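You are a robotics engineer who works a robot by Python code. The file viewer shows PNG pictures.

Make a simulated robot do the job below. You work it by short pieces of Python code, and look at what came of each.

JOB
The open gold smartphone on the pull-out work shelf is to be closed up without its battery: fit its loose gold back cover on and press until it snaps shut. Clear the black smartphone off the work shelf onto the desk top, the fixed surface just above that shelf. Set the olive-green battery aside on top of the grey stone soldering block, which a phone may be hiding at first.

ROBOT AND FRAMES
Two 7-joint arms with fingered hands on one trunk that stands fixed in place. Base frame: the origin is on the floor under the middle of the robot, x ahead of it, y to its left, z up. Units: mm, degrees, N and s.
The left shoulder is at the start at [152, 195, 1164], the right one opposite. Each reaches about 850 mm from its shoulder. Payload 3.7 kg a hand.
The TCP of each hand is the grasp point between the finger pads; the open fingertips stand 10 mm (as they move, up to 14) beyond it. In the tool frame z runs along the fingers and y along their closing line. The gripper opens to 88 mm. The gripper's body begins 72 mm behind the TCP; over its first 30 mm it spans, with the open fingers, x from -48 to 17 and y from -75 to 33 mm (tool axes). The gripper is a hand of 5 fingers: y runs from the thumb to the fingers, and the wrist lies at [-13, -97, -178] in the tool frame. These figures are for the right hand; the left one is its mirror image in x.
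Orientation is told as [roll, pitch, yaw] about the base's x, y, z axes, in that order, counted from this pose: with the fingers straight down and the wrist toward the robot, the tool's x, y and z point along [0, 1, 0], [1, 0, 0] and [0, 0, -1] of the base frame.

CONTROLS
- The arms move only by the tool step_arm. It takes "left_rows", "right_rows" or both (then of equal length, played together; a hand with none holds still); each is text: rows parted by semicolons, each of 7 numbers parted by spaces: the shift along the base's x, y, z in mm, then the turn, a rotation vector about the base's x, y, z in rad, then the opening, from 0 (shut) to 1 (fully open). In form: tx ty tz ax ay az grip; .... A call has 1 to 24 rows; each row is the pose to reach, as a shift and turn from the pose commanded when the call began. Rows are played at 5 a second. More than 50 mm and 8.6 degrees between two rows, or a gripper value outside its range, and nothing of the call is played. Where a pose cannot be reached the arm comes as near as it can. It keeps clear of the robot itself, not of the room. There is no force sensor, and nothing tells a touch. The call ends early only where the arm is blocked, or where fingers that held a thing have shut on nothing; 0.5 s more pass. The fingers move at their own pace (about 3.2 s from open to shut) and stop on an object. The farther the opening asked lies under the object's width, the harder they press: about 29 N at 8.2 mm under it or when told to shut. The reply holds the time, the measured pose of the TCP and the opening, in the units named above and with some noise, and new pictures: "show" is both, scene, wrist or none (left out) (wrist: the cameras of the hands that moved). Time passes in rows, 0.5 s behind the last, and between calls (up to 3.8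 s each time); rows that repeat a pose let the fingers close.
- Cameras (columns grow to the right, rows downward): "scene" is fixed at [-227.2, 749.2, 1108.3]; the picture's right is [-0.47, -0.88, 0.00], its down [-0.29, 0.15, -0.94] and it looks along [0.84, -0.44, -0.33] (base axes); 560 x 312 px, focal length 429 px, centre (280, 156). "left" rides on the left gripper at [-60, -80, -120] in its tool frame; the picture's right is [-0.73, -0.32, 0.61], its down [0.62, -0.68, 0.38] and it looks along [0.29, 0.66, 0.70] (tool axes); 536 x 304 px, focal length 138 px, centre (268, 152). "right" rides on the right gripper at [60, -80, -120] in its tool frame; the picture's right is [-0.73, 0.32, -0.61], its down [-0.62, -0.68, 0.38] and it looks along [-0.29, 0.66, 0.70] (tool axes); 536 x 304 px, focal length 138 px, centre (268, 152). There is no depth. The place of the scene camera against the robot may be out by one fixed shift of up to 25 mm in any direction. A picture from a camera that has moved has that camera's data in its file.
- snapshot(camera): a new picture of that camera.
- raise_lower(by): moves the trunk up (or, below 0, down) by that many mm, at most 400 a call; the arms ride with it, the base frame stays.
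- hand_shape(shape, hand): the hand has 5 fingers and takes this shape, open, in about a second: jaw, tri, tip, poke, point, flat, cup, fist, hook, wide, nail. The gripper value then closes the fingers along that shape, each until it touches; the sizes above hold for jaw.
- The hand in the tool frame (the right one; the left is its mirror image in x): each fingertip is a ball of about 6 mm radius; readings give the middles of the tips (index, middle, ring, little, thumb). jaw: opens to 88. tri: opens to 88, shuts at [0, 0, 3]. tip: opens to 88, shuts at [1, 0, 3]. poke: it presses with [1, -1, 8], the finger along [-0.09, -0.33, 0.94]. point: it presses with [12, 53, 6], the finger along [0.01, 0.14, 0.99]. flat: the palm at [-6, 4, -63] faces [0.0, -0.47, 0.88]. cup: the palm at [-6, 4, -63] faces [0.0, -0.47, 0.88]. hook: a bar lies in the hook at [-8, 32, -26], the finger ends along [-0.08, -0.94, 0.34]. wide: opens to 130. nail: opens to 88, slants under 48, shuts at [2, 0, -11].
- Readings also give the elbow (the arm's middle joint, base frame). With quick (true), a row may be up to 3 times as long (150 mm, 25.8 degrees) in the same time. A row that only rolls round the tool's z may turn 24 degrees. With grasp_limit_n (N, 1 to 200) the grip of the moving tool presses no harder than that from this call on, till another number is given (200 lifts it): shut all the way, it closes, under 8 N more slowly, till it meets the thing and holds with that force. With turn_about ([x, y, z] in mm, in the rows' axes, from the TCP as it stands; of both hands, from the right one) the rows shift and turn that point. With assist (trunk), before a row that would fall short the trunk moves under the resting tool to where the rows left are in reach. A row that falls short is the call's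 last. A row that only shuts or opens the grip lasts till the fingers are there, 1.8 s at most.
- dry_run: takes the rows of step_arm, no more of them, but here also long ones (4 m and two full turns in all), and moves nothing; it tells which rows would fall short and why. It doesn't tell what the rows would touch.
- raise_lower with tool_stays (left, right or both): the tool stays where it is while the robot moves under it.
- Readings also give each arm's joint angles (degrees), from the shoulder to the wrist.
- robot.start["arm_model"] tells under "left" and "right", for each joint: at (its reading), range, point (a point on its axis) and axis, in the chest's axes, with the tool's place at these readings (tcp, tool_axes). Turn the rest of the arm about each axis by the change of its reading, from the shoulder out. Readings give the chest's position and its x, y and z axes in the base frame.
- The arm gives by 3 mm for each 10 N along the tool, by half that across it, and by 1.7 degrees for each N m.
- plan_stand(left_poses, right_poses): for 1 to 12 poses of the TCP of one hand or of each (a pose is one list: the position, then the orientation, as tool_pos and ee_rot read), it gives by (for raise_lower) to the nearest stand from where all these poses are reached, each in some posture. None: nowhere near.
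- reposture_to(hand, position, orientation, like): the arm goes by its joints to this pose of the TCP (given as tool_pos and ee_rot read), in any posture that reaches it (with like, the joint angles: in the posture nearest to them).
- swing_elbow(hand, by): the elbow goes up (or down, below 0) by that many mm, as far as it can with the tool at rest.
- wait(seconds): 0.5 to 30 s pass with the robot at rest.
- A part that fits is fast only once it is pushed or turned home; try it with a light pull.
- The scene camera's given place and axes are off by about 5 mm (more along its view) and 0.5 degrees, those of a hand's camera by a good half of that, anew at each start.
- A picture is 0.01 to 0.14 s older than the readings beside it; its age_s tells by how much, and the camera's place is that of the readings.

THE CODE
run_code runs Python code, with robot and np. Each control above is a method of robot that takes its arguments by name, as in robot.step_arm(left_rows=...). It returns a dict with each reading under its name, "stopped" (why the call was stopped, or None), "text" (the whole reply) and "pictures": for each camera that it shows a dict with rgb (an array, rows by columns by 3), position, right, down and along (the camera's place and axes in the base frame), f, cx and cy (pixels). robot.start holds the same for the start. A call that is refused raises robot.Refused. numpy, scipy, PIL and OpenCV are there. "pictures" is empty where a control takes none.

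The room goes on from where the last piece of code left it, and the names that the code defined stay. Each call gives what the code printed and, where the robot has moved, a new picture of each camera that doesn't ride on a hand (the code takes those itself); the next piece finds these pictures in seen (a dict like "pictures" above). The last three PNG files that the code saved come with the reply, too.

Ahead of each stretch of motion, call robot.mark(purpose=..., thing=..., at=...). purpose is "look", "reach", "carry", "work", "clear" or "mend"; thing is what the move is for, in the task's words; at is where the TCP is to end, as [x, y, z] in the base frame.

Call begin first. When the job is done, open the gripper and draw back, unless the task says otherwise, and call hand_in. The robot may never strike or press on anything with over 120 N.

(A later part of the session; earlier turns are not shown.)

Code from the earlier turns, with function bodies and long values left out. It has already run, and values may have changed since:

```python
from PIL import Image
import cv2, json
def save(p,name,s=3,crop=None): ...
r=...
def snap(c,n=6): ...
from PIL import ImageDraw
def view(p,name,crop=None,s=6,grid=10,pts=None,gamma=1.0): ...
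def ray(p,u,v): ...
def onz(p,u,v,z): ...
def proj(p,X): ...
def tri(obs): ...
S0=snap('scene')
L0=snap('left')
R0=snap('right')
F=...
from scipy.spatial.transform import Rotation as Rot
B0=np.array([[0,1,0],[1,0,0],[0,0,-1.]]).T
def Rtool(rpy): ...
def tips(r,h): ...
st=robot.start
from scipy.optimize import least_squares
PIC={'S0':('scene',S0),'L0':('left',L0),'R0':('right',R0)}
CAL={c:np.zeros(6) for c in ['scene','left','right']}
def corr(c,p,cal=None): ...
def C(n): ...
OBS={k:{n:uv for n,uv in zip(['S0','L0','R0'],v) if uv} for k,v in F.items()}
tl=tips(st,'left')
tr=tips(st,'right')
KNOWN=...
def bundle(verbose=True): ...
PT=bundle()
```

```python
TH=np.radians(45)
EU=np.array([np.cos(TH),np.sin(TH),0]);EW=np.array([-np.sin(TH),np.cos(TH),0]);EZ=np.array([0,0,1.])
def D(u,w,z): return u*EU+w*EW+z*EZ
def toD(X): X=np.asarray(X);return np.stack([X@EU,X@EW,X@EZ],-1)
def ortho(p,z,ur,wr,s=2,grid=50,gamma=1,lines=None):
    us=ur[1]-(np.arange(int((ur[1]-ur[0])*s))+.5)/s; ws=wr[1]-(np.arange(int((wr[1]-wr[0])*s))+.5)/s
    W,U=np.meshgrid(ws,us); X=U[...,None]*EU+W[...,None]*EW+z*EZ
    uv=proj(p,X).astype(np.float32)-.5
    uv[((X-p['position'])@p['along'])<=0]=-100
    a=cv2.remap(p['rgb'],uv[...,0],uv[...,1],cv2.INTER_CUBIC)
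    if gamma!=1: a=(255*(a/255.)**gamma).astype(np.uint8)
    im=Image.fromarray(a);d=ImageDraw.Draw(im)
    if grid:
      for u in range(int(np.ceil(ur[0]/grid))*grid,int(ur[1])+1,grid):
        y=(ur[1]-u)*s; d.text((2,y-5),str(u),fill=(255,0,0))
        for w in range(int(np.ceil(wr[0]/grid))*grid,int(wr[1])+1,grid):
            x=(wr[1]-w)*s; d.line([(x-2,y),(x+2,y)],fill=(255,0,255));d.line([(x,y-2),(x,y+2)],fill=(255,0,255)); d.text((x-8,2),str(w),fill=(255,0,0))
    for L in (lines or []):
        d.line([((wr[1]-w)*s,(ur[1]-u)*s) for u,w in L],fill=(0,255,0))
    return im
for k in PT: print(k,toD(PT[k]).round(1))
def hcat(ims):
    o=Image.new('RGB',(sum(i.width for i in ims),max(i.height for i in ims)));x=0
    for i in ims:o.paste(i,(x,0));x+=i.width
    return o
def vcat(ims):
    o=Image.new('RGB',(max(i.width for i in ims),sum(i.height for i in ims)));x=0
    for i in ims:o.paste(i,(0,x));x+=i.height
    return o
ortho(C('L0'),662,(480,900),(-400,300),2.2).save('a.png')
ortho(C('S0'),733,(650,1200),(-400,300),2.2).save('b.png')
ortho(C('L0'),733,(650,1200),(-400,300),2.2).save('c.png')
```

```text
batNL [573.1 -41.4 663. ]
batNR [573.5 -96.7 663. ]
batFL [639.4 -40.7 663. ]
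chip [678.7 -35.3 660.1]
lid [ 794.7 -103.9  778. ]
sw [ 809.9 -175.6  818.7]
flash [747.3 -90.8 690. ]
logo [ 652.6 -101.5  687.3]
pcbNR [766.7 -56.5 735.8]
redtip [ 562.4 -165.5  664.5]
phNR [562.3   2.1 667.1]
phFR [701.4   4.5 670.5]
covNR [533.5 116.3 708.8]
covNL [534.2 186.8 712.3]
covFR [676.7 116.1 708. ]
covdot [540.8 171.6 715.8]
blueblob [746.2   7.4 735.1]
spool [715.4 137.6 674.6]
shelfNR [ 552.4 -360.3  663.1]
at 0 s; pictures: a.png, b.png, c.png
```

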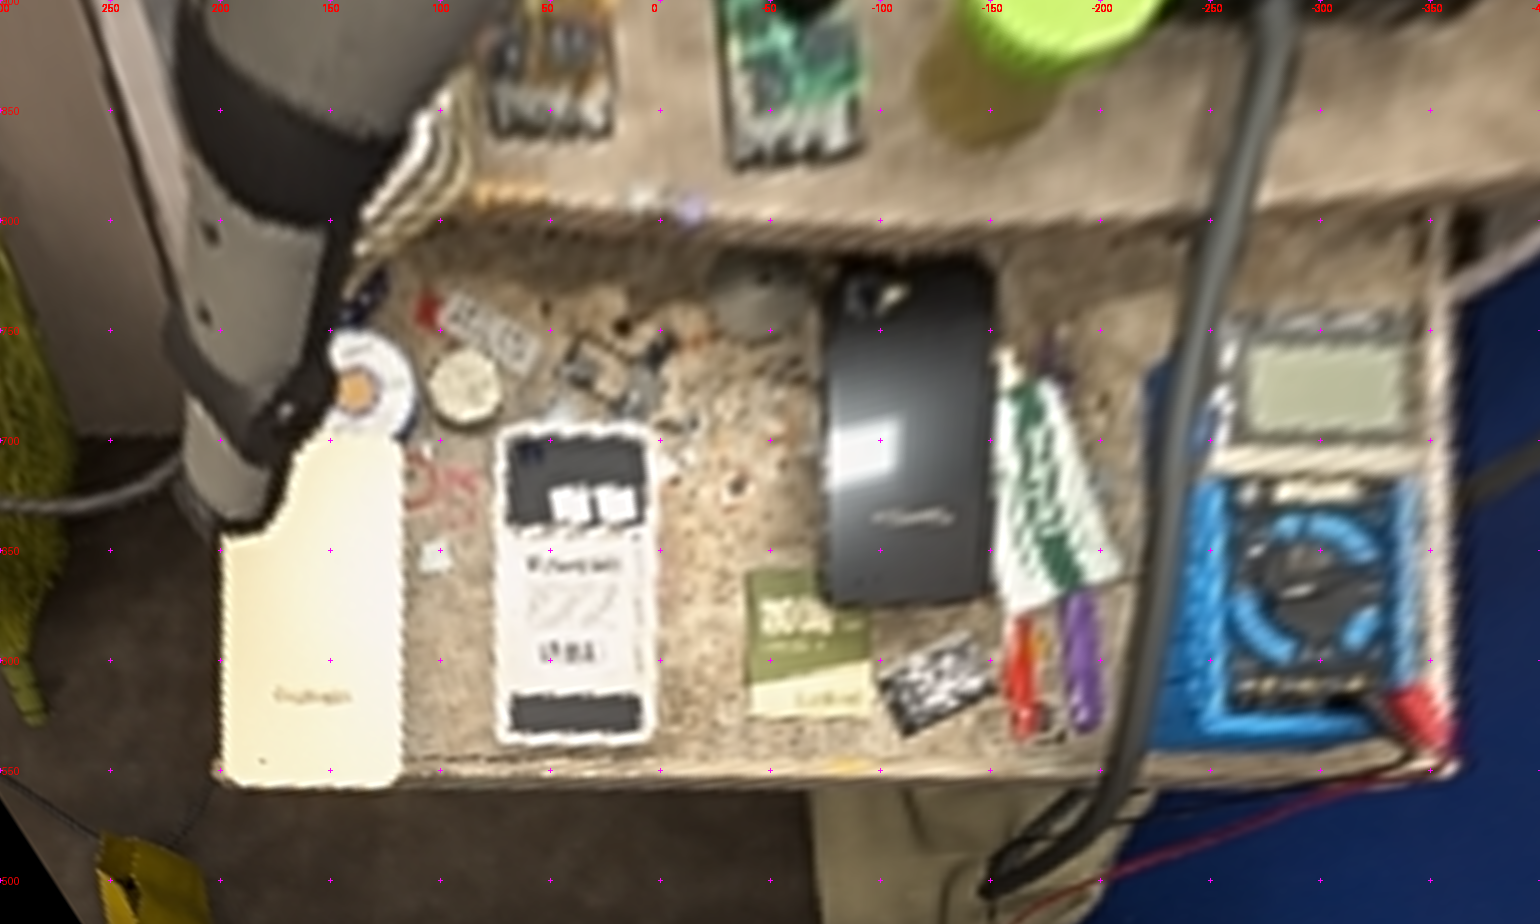

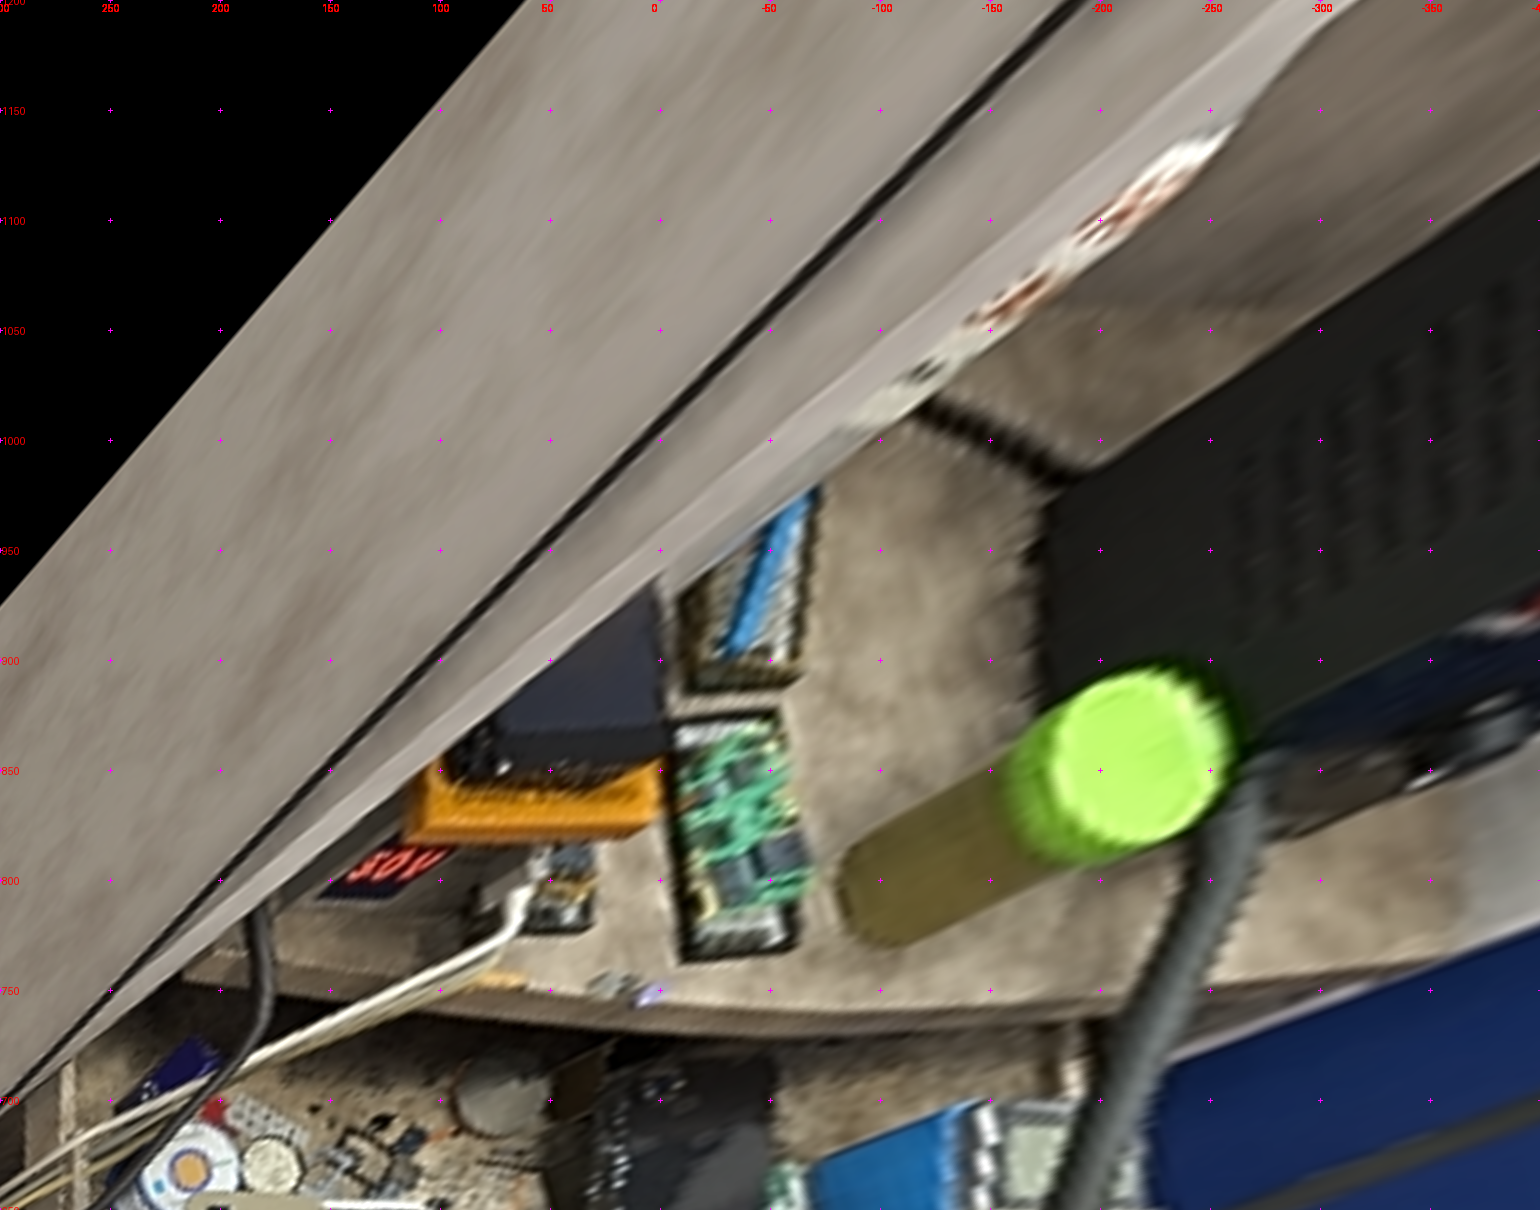

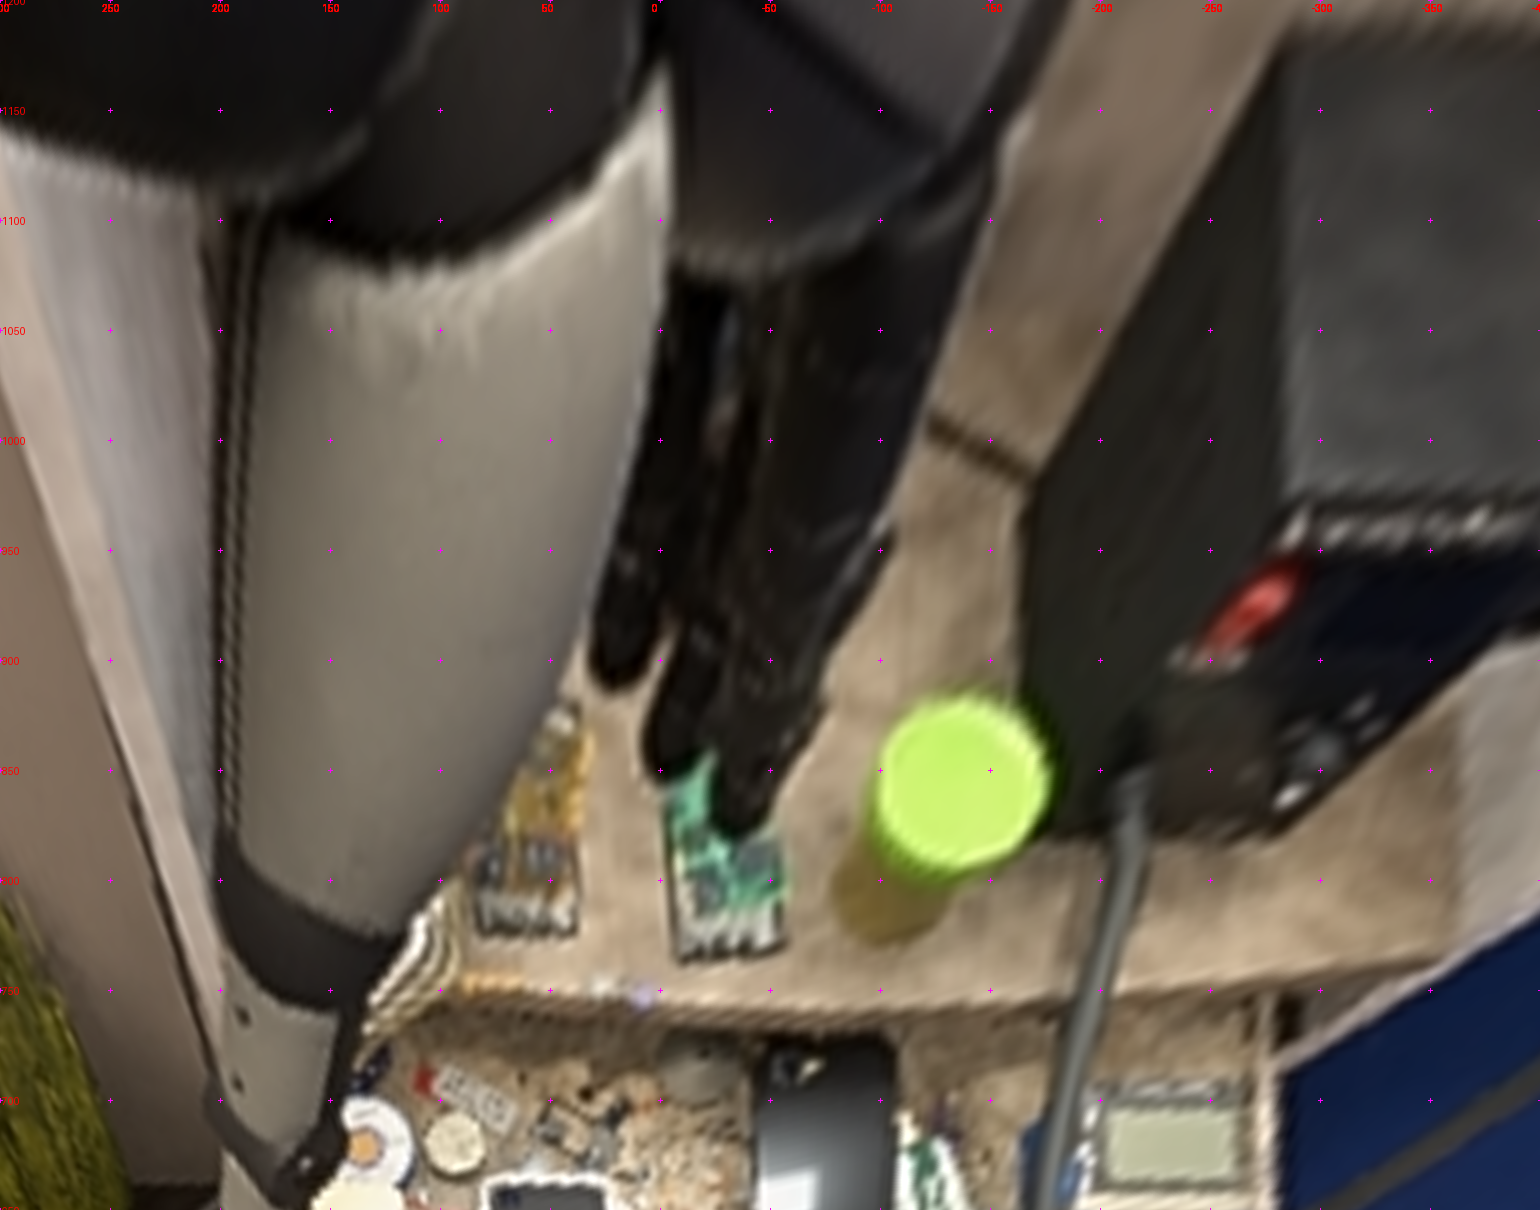

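```python
S0=snap('scene',16);PIC['S0']=('scene',S0)
view(S0,'a.png',(180,225,310,312),12,gamma=.8)
view(S0,'b.png',(190,180,310,245),12,gamma=.5)
hcat([ortho(C(n),688,(540,800),(-200,0),2.6,grid=20,gamma=.6) for n in ['S0','L0','R0']]).save('c.png')
def pose(u,w,z,yaw=-45,roll=0,pitch=0): return [*D(u,w,z).round(1).tolist(),roll,pitch,yaw]
for ps in [[pose(605,151,712),pose(632,38,672)],[pose(670,-101,688)],[pose(880,-115,745)],[pose(605,151,712),pose(632,38,672),pose(670,-101,688),pose(880,-115,745),pose(606,-69,668)]]:
    print(robot.plan_stand(left_poses=ps)['text'])
```

```text
by: 0.0
by: -100.0
by: -100.0
by: -100.0
at 0 s; pictures: scene, a.png, b.png, c.png
```

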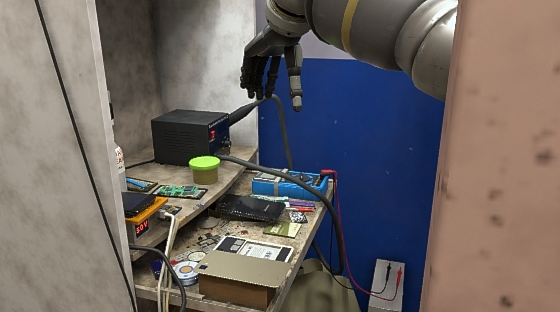

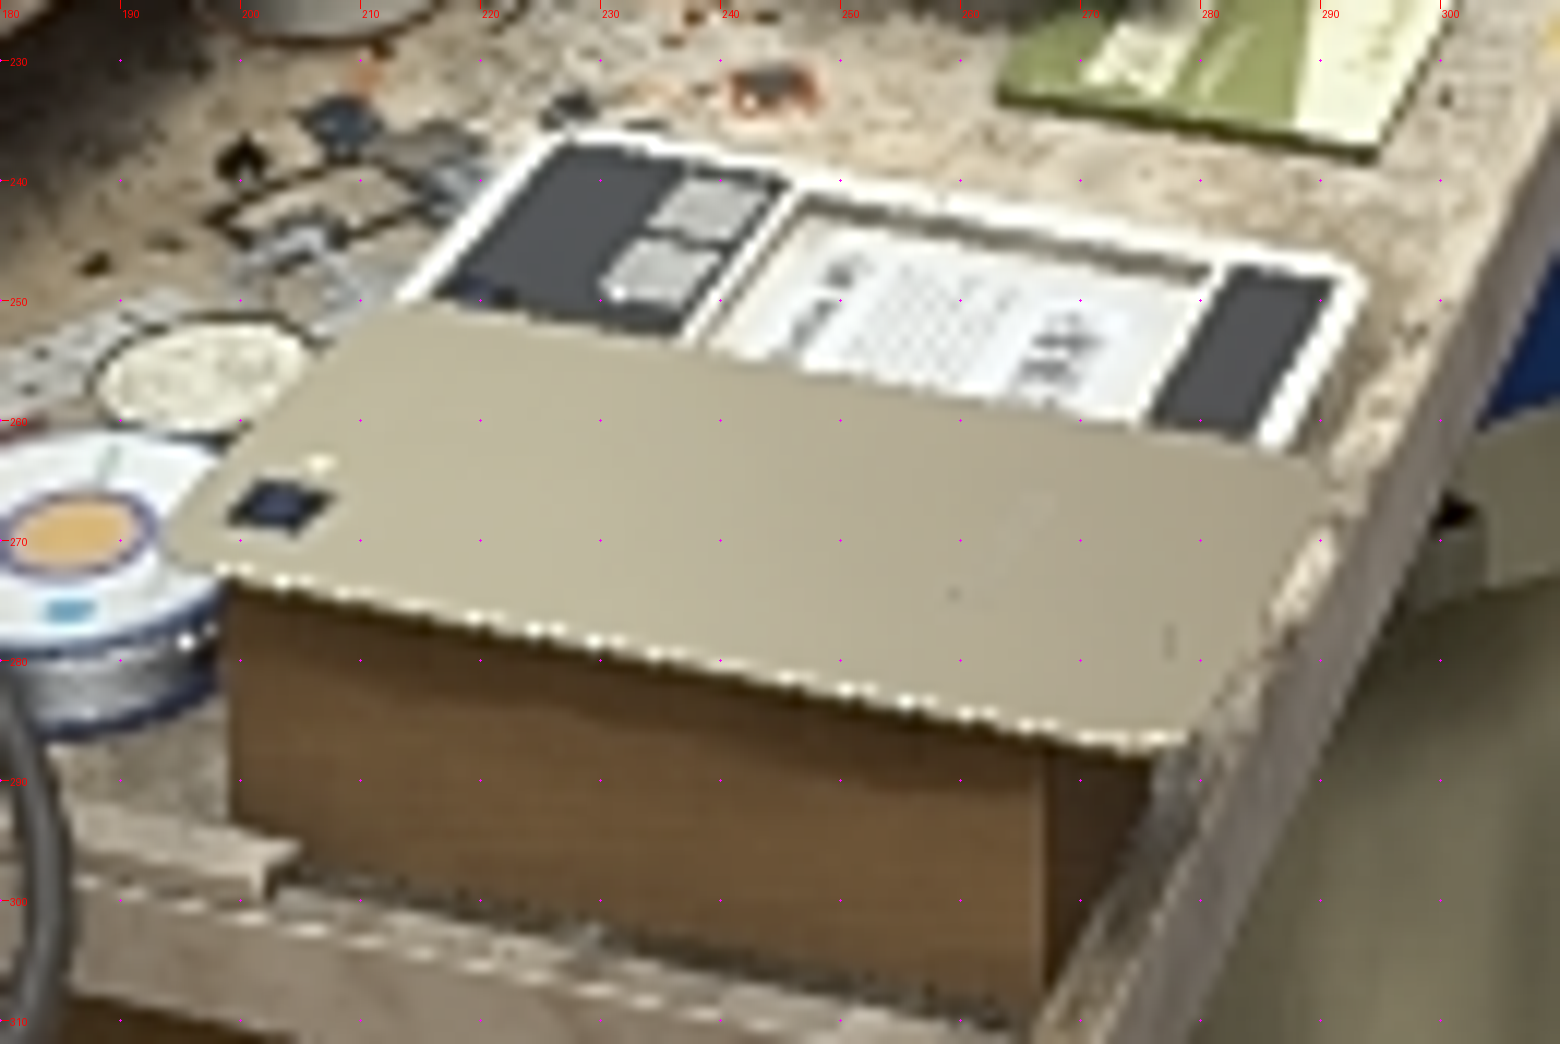

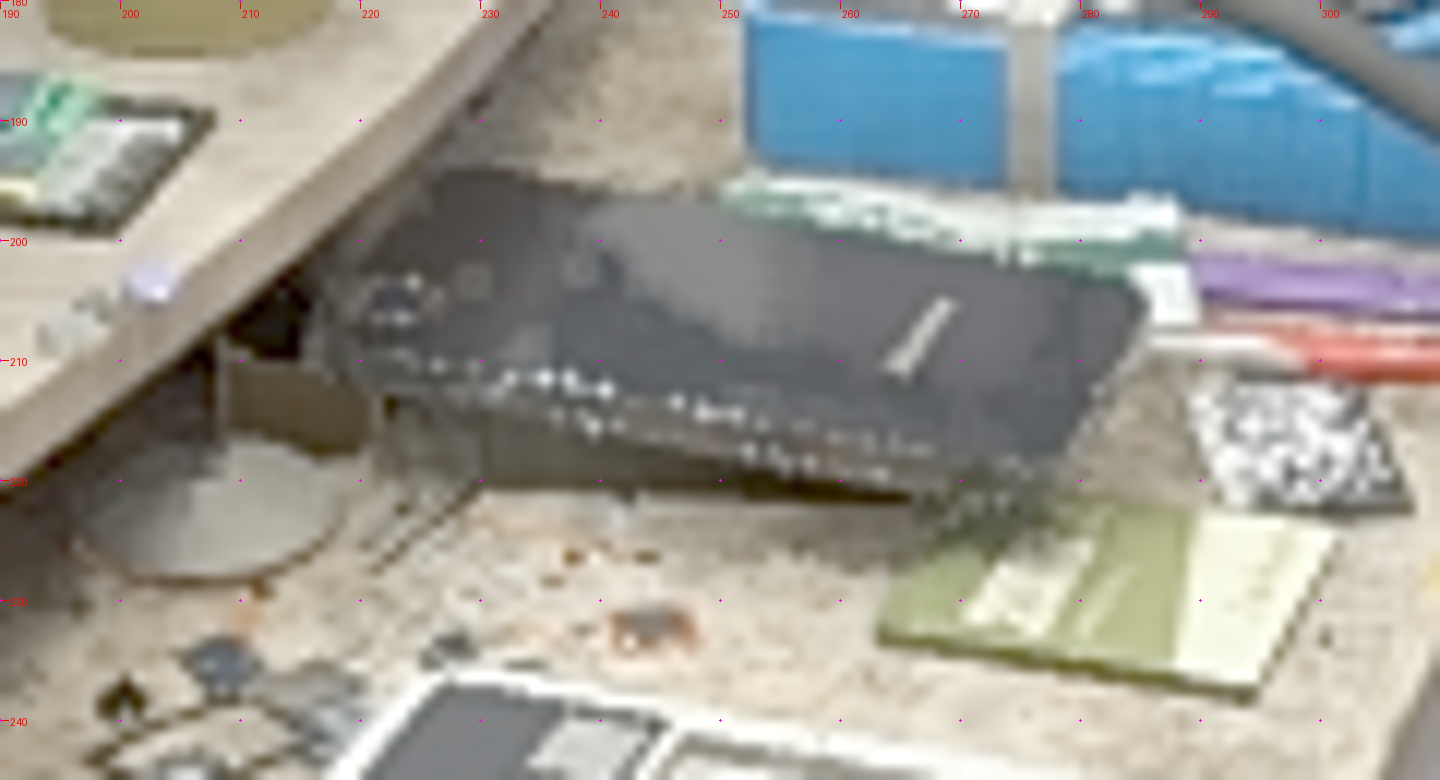

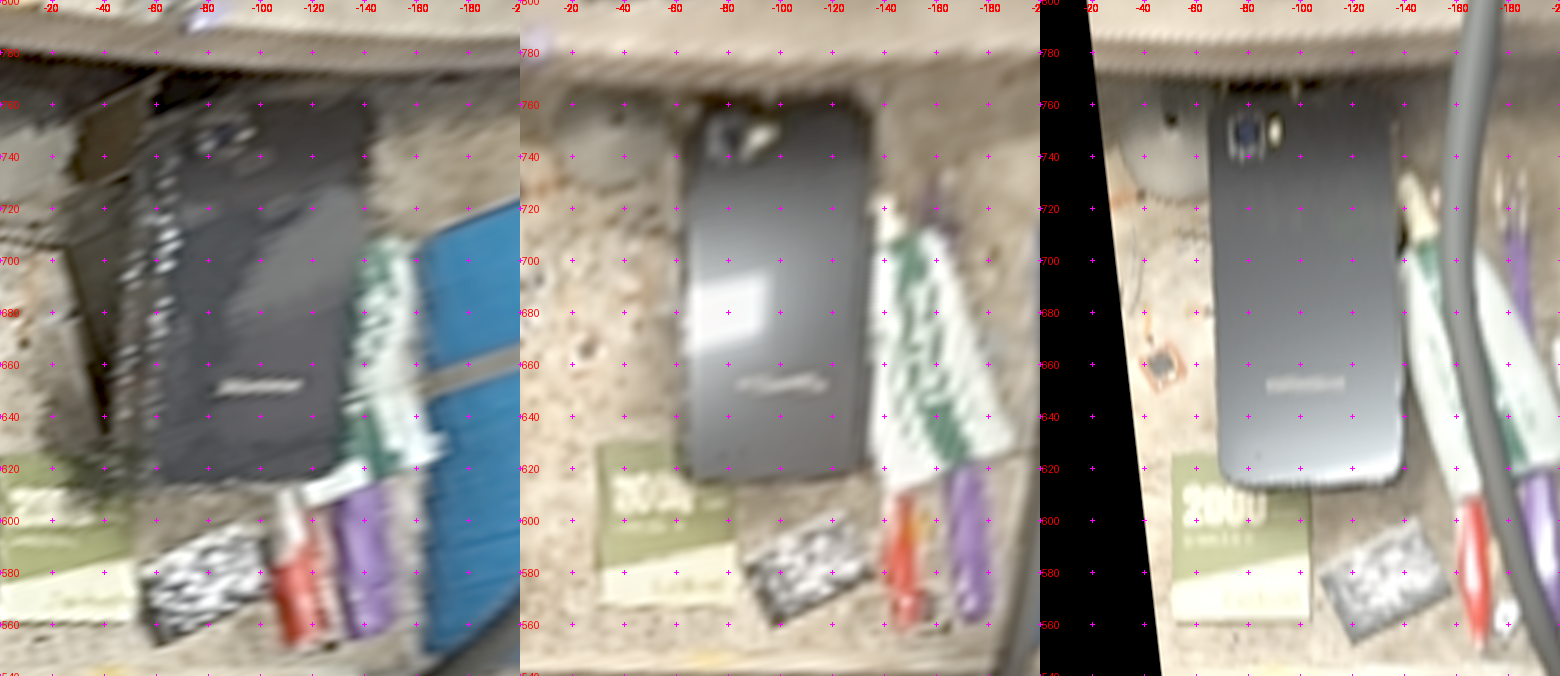

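```python
for n,uv in [('L0',(430,113)),('L0',(535,103)),('R0',(200,123)),('R0',(231,303))]:
    X=onz(C(n),*uv,0);print(X,toD(X))
# hose: sample on scene, intersect with left/right curves
hs=np.array([(216,156),(235,161),(260,169),(285,177),(305,186),(322,196),(334,215),(339,240)])
hr=np.array([(116,42),(115,55),(109,72),(105,90),(106,108),(112,127),(122,145),(135,160),(150,173)],float)
from scipy.interpolate import interp1d
hr=interp1d(np.arange(len(hr)),hr,axis=0)(np.linspace(0,len(hr)-1,200))
for uv in hs:
    b=min((tri([(C('S0'),*uv),(C('R0'),*q)]) for q in hr),key=lambda t:np.abs(t[1][0]).sum());print('hose',toD(b[0]),b[1])
print('station top',[toD(tri([(C('S0'),*a),(C('L0'),*b)])[0]) for a,b in [((151.3,120.3),(234,107.5)),((177,109),(245,85)),((229,114),(268.5,74.5))]])
print('station base',toD(onz(C('S0'),155,162.5,733)),toD(onz(C('R0'),100.5,43.5,733)))
AM=robot.start['arm_model']
def rows_from(cur,targets):
    out=[]
    for X,R,g in targets:
        d=X-cur[0];rv=Rot.from_matrix(R@cur[1].T).as_rotvec()
        out.append(' '.join(f'{v:.2f}' for v in d)+' '+' '.join(f'{v:.5f}' for v in rv)+f' {g:.4f}')
    return '; '.join(out)
cur=(np.array(st['left_tool_pos']),Rtool([0,0,0]))
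print(robot.dry_run(left_rows=rows_from(cur,[(D(605,151,780),Rtool([0,0,-45]),1),(D(605,151,712),Rtool([0,0,-45]),1),(D(632,38,672),Rtool([0,0,-45]),1)]))['text'])
```

```text
[ 639.654 -210.479    0.   ] [ 303.473 -601.134    0.   ]
[ 418.938 -431.807    0.   ] [  -9.1   -601.567    0.   ]
[1201.124  339.708    0.   ] [1089.533 -609.113    0.   ]
[ 260.217 -595.749    0.   ] [-237.257 -605.259    0.   ]
hose [ 808.364 -187.1    762.   ] [array([-0. , -0.1]), array([0. , 0.1])]
hose [ 757.523 -182.646  755.9  ] [array([0., 0.]), array([-0. , -0.1])]
hose [ 691.975 -171.968  747.3  ] [array([-0.1, -0.1]), array([0. , 0.2])]
hose [ 631.517 -169.776  735.2  ] [array([-0.1, -0.1]), array([0. , 0.1])]
hose [ 586.899 -178.898  714.7  ] [array([0.1, 0. ]), array([-0. , -0.1])]
hose [ 550.836 -194.879  687.9  ] [array([-0.1, -0. ]), array([0. , 0.1])]
hose [ 525.805 -219.91   631.   ] [array([-0.1, -0. ]), array([0. , 0.1])]
hose [ 517.319 -240.558  554.9  ] [array([-1.2, -0.5]), array([0., 1.])]
station top [array([ 958.483, -161.574,  844.1  ]), array([ 958.837, -283.55 ,  841.3  ]), array([ 808.647, -274.075,  843.8  ])]
station base [ 970.453 -174.561  733.   ] [ 822.693 -157.271  733.   ]
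every row is in reach
left fingertips at the last pose, as now bent (base frame): [[452.0, 435.0, 670.0], [462.0, 444.0, 669.0], [472.0, 454.0, 672.0], [480.0, 465.0, 688.0], [385.0, 509.0, 671.0]]
at 0 s; pictures: scene
```

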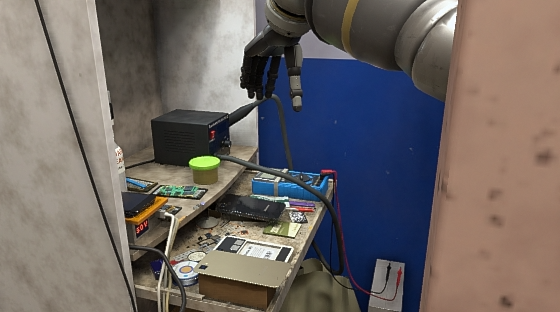

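```python
def RD(yaw=-45,tiltw=0,tiltu=0):
    # tiltw: rotation about +w axis, tiltu: about +u axis (deg)
    return Rot.from_rotvec(np.radians(tiltw)*EW).as_matrix()@Rot.from_rotvec(np.radians(tiltu)*EU).as_matrix()@Rtool([0,0,yaw])
for T in [[(D(670,-101,780),RD(),1),(D(670,-101,688),RD(),1)],[(D(670,-101,850),RD(),1),(D(880,-115,850),RD(),1),(D(880,-115,745),RD(),1)],
   [(D(670,-101,850),RD(-45,-20),1),(D(880,-115,850),RD(-45,-20),1),(D(880,-115,745),RD(-45,-20),1)],[(D(606,-69,780),RD(),1),(D(606,-69,655),RD(),1)]]:
    print(robot.dry_run(left_rows=rows_from(cur,T))['text'],'\n')
```

```text
every row is in reach
left fingertips at the last pose, as now bent (base frame): [[577.0, 364.0, 686.0], [587.0, 373.0, 685.0], [597.0, 383.0, 688.0], [605.0, 393.0, 704.0], [510.0, 437.0, 687.0]] 

left hand would fall short: row 2, 3 (row 2: the arm is stretched; short by 21.0 mm and 0.0 degrees; the last pose is in reach with the trunk moved by -150.0 mm; with assist the robot looks for a place from which the rows are in reach)
left fingertips at the last pose, as now bent (base frame): [[735.0, 502.0, 743.0], [746.0, 512.0, 742.0], [756.0, 521.0, 745.0], [763.0, 532.0, 761.0], [669.0, 576.0, 744.0]] 

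every row is in reach
left fingertips at the last pose, as now bent (base frame): [[736.0, 503.0, 742.0], [746.0, 512.0, 745.0], [755.0, 520.0, 753.0], [758.0, 527.0, 773.0], [669.0, 576.0, 744.0]] 

every row is in reach
left fingertips at the last pose, as now bent (base frame): [[509.0, 341.0, 653.0], [519.0, 350.0, 652.0], [529.0, 360.0, 655.0], [537.0, 371.0, 671.0], [442.0, 415.0, 654.0]]
at 0 s; pictures: scene
```

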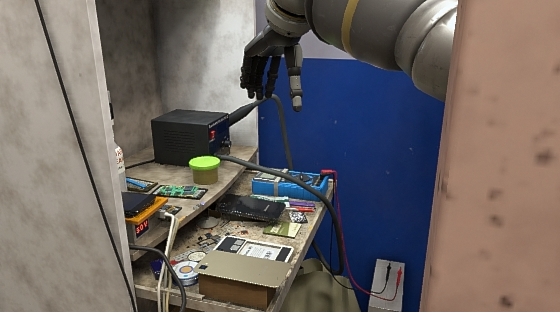

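```python
from scipy.spatial.transform import Slerp
from scipy.interpolate import PchipInterpolator
CMD=[np.array([320.,466.,971.]),Rtool([0,0,0]),1.0]
LOG=[]
def status(r):
    X=np.array(r['left_tool_pos'])
    print('t',r['time_s'],'stopped',r['stopped'],'tcpD',toD(X).round(1),'cmdD',toD(CMD[0]).round(1),'rot',r['left_ee_rot'],'w',r['left_width'])
    print(' tips tool',r['left_fingertips']);print(' tips D',toD(tips(r,'left')).round(1).tolist())
    print(' q',r['left_joint angles'],'elbow',r['left_elbow'],'R elbowD',toD(r['right_elbow']).round(0),'chest',r.get('chest position'))
def path(wps,n,ease=True):
    # wps: list of (X,R,g); smooth path from the commanded pose
    W=[tuple(CMD)]+list(wps)
    L=[0]
    for a,b in zip(W[:-1],W[1:]):
        L.append(L[-1]+max(np.linalg.norm(b[0]-a[0]),np.degrees(Rot.from_matrix(b[1]@a[1].T).magnitude())*5,1e-3))
    L=np.array(L)/L[-1]; t=np.arange(1,n+1)/n
    s=(0.5*t+0.5*(3*t**2-2*t**3)) if ease else t
    s=np.clip(s,0,1)
    Xs=PchipInterpolator(L,np.array([toD(w[0]) for w in W]))(s); Rs=Slerp(L,Rot.from_matrix([w[1] for w in W]))(s).as_matrix(); gs=np.interp(s,L,[w[2] for w in W])
    return [(D(*x),R,g) for x,R,g in zip(Xs,Rs,gs)]
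def play(T,quiet=False,**kw):
    global r
    r=robot.step_arm(left_rows=rows_from(CMD,T),**kw)
    CMD[:]=[T[-1][0].copy(),T[-1][1].copy(),T[-1][2]]
    LOG.append(r)
    if not quiet: status(r)
    if r['stopped'] or 'short' in r['text']: print(r['text'])
    return r
def shot(name,c='left',n=8):
    PIC[name]=(c,snap(c,n)); return C(name)
robot.mark(purpose='reach',thing='gold back cover',at=D(603,151,712).round(0).tolist())
play(path([(D(598,148,800),RD(),0.95)],9))
shot('L1');shot('S1','scene');r1=r
view(C('L1'),'a.png',None,3,grid=20)
ortho(C('L1'),668,(500,780),(-160,220),4,grid=20).save('b.png')
view(C('S1'),'c.png',(190,150,300,250),10,pts=proj(C('S1'),tips(r,'left')),gamma=.6)
```

```text
t 2.3 stopped None tcpD [598.4 149.6 800.9] cmdD [598. 148. 800.] rot [0.0, -0.3, -45.2] w 83.2
 tips tool [[-4.8, 47.4, 2.6], [8.9, 48.5, 2.6], [22.1, 49.1, -0.1], [36.4, 46.0, -14.8], [-0.5, -48.0, 1.7]]
 tips D [[593.5, 102.2, 798.5], [607.2, 101.0, 798.6], [620.4, 100.4, 801.3], [634.7, 103.5, 815.9], [598.1, 197.5, 798.9]]
 q [-29.2, 44.5, 51.5, 98.3, 97.7, -77.1, -77.1] elbow [-1.8, 445.1, 1005.4] R elbowD [ 137. -533. 1169.] chest [133.2, 0.9, 1169.8]
at 2 s; pictures: scene, a.png, b.png, c.png
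```

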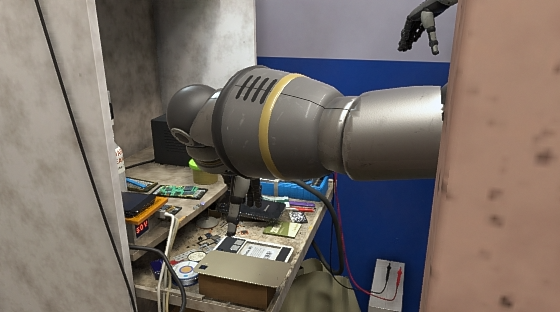

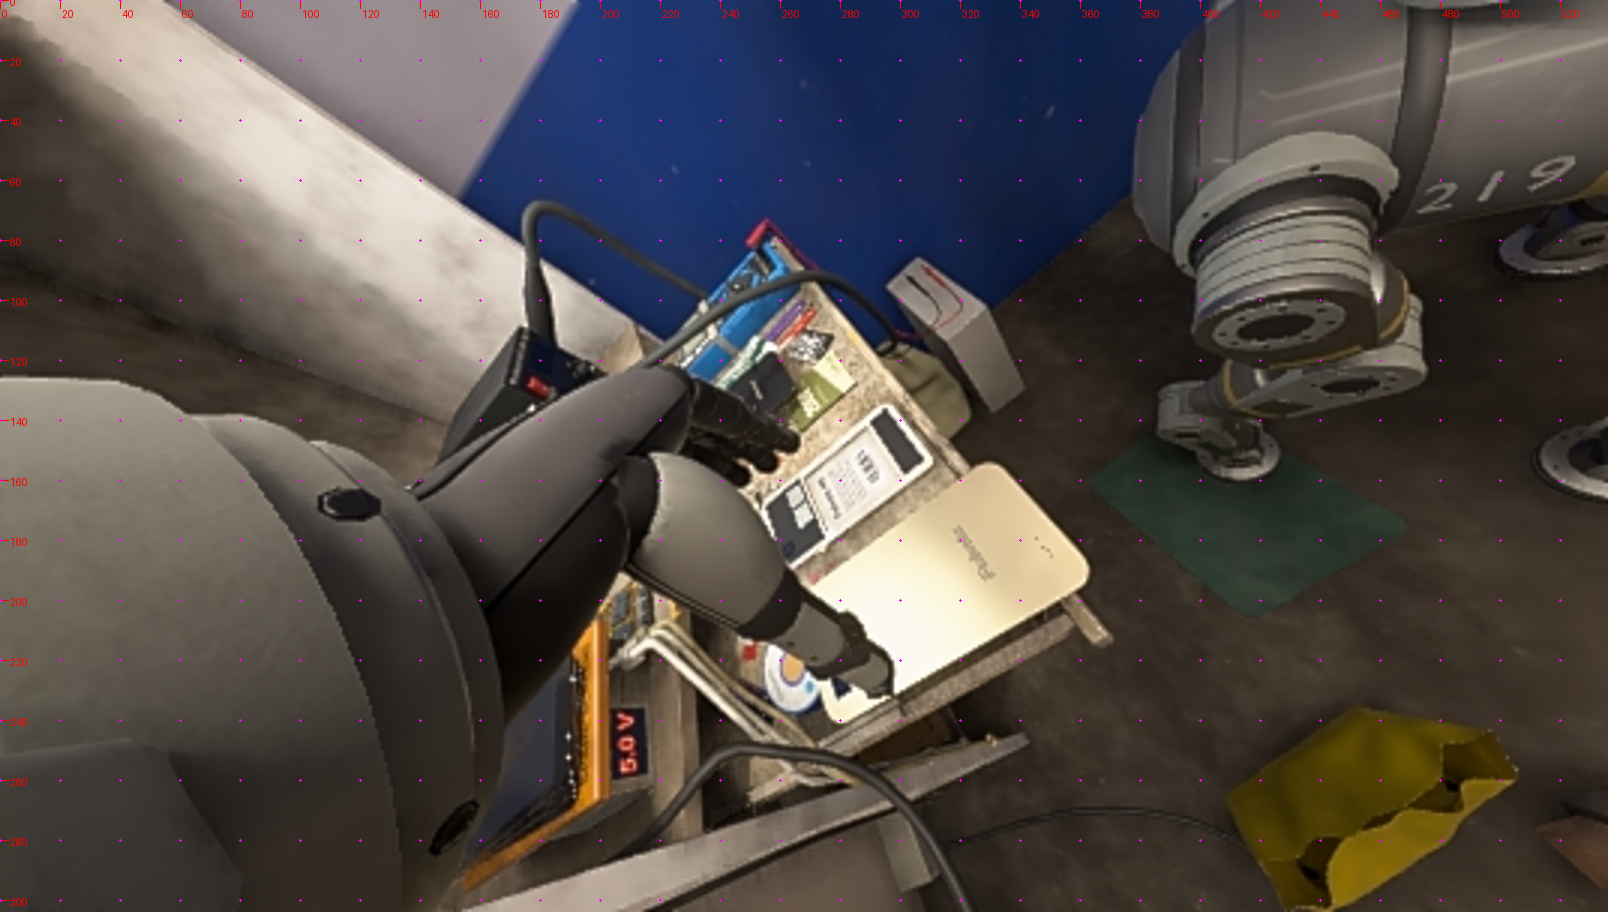

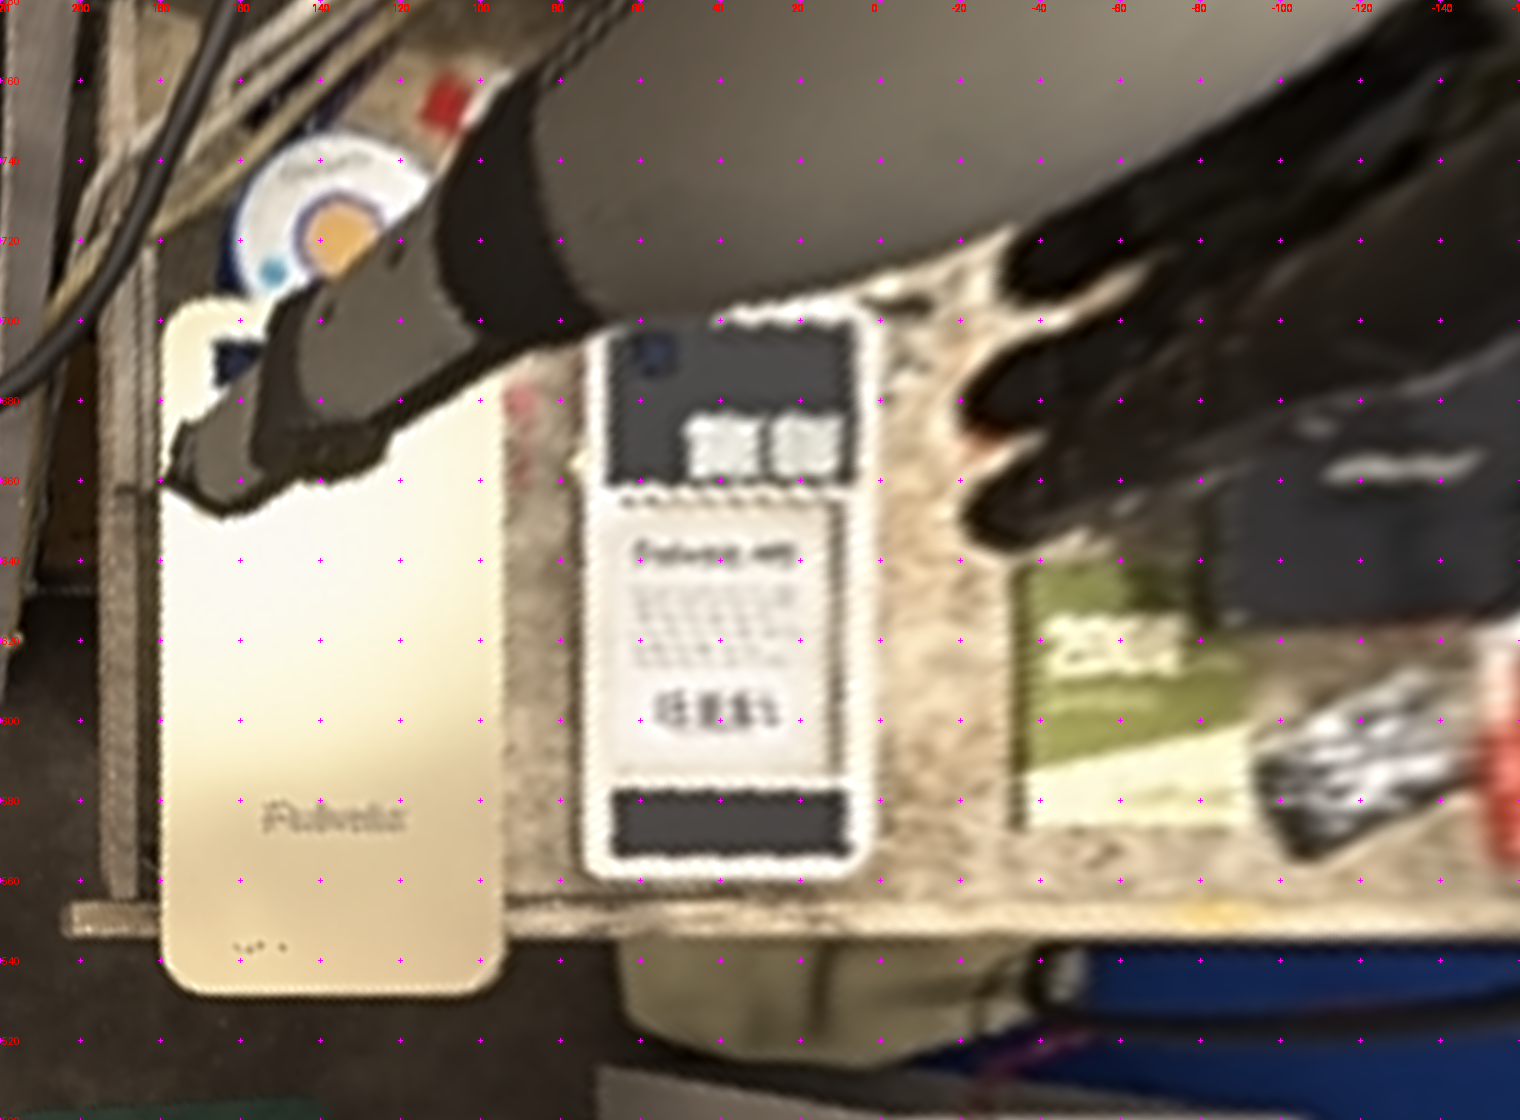

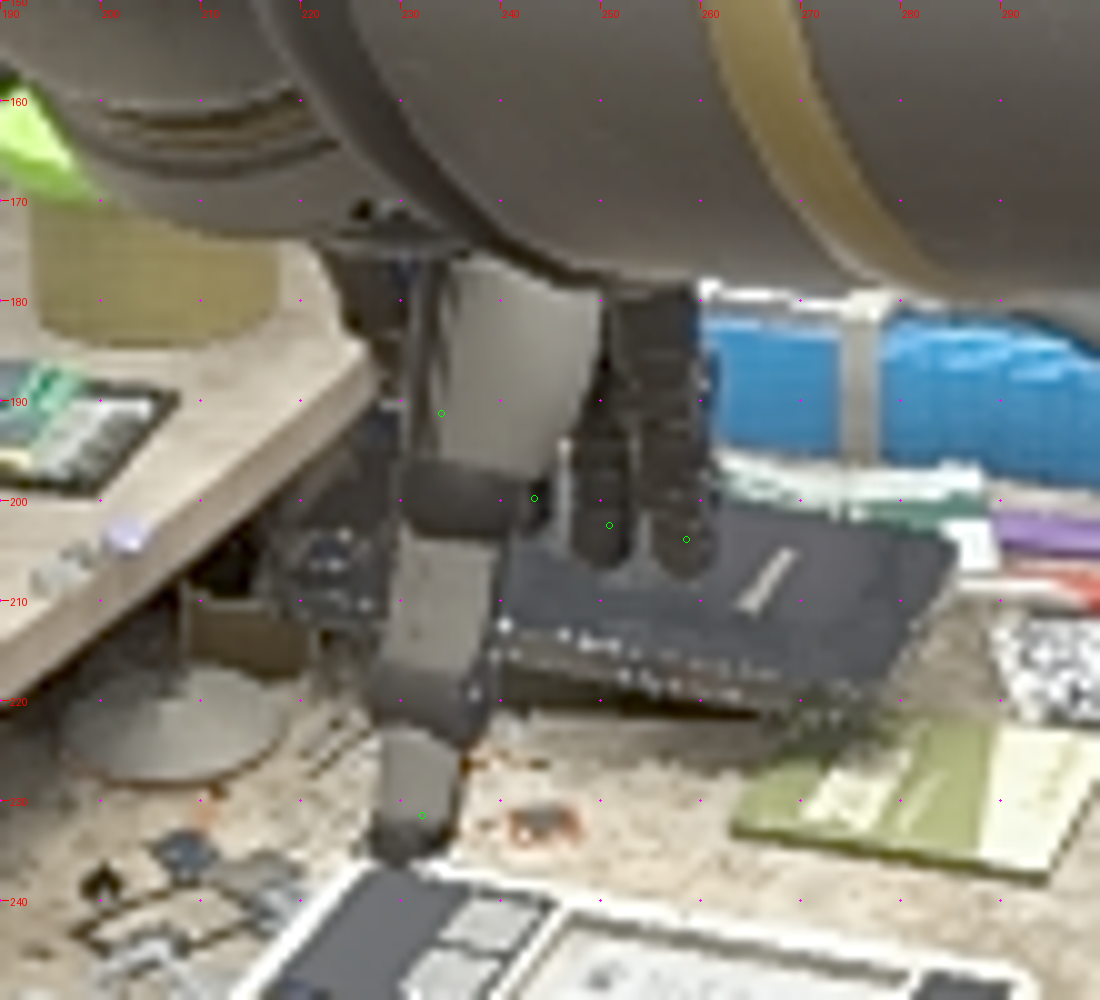

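```python
ps=[robot.snapshot(camera='left')['pictures']['left'] for i in range(6)]
for p in ps: print(p['position'],p['along'],p['right'])
hcat([ortho(C(n),668,(545,720),(-10,90),5,grid=10) for n in ['S0','L0','L1']]).save('a.png')
hcat([ortho(C(n),709,(520,695),(100,200),5,grid=10) for n in ['S0','L0','L1']]).save('b.png')
view(C('S1'),'c.png',(385,10,455,70),14,pts=proj(C('S1'),tips(r,'right')),gamma=.6)
```

```text
[219.8 544.3 921. ] [ 0.671 -0.264 -0.693] [-0.74  -0.285 -0.609]
[219.8 544.3 921. ] [ 0.671 -0.264 -0.693] [-0.74  -0.285 -0.609]
[219.8 544.3 921. ] [ 0.671 -0.264 -0.693] [-0.74  -0.285 -0.609]
[219.8 544.3 921. ] [ 0.671 -0.264 -0.693] [-0.74  -0.285 -0.609]
[219.8 544.3 921. ] [ 0.671 -0.264 -0.693] [-0.74  -0.285 -0.609]
[219.8 544.3 921. ] [ 0.671 -0.264 -0.693] [-0.74  -0.285 -0.609]
at 2 s; pictures: a.png, b.png, c.png
```

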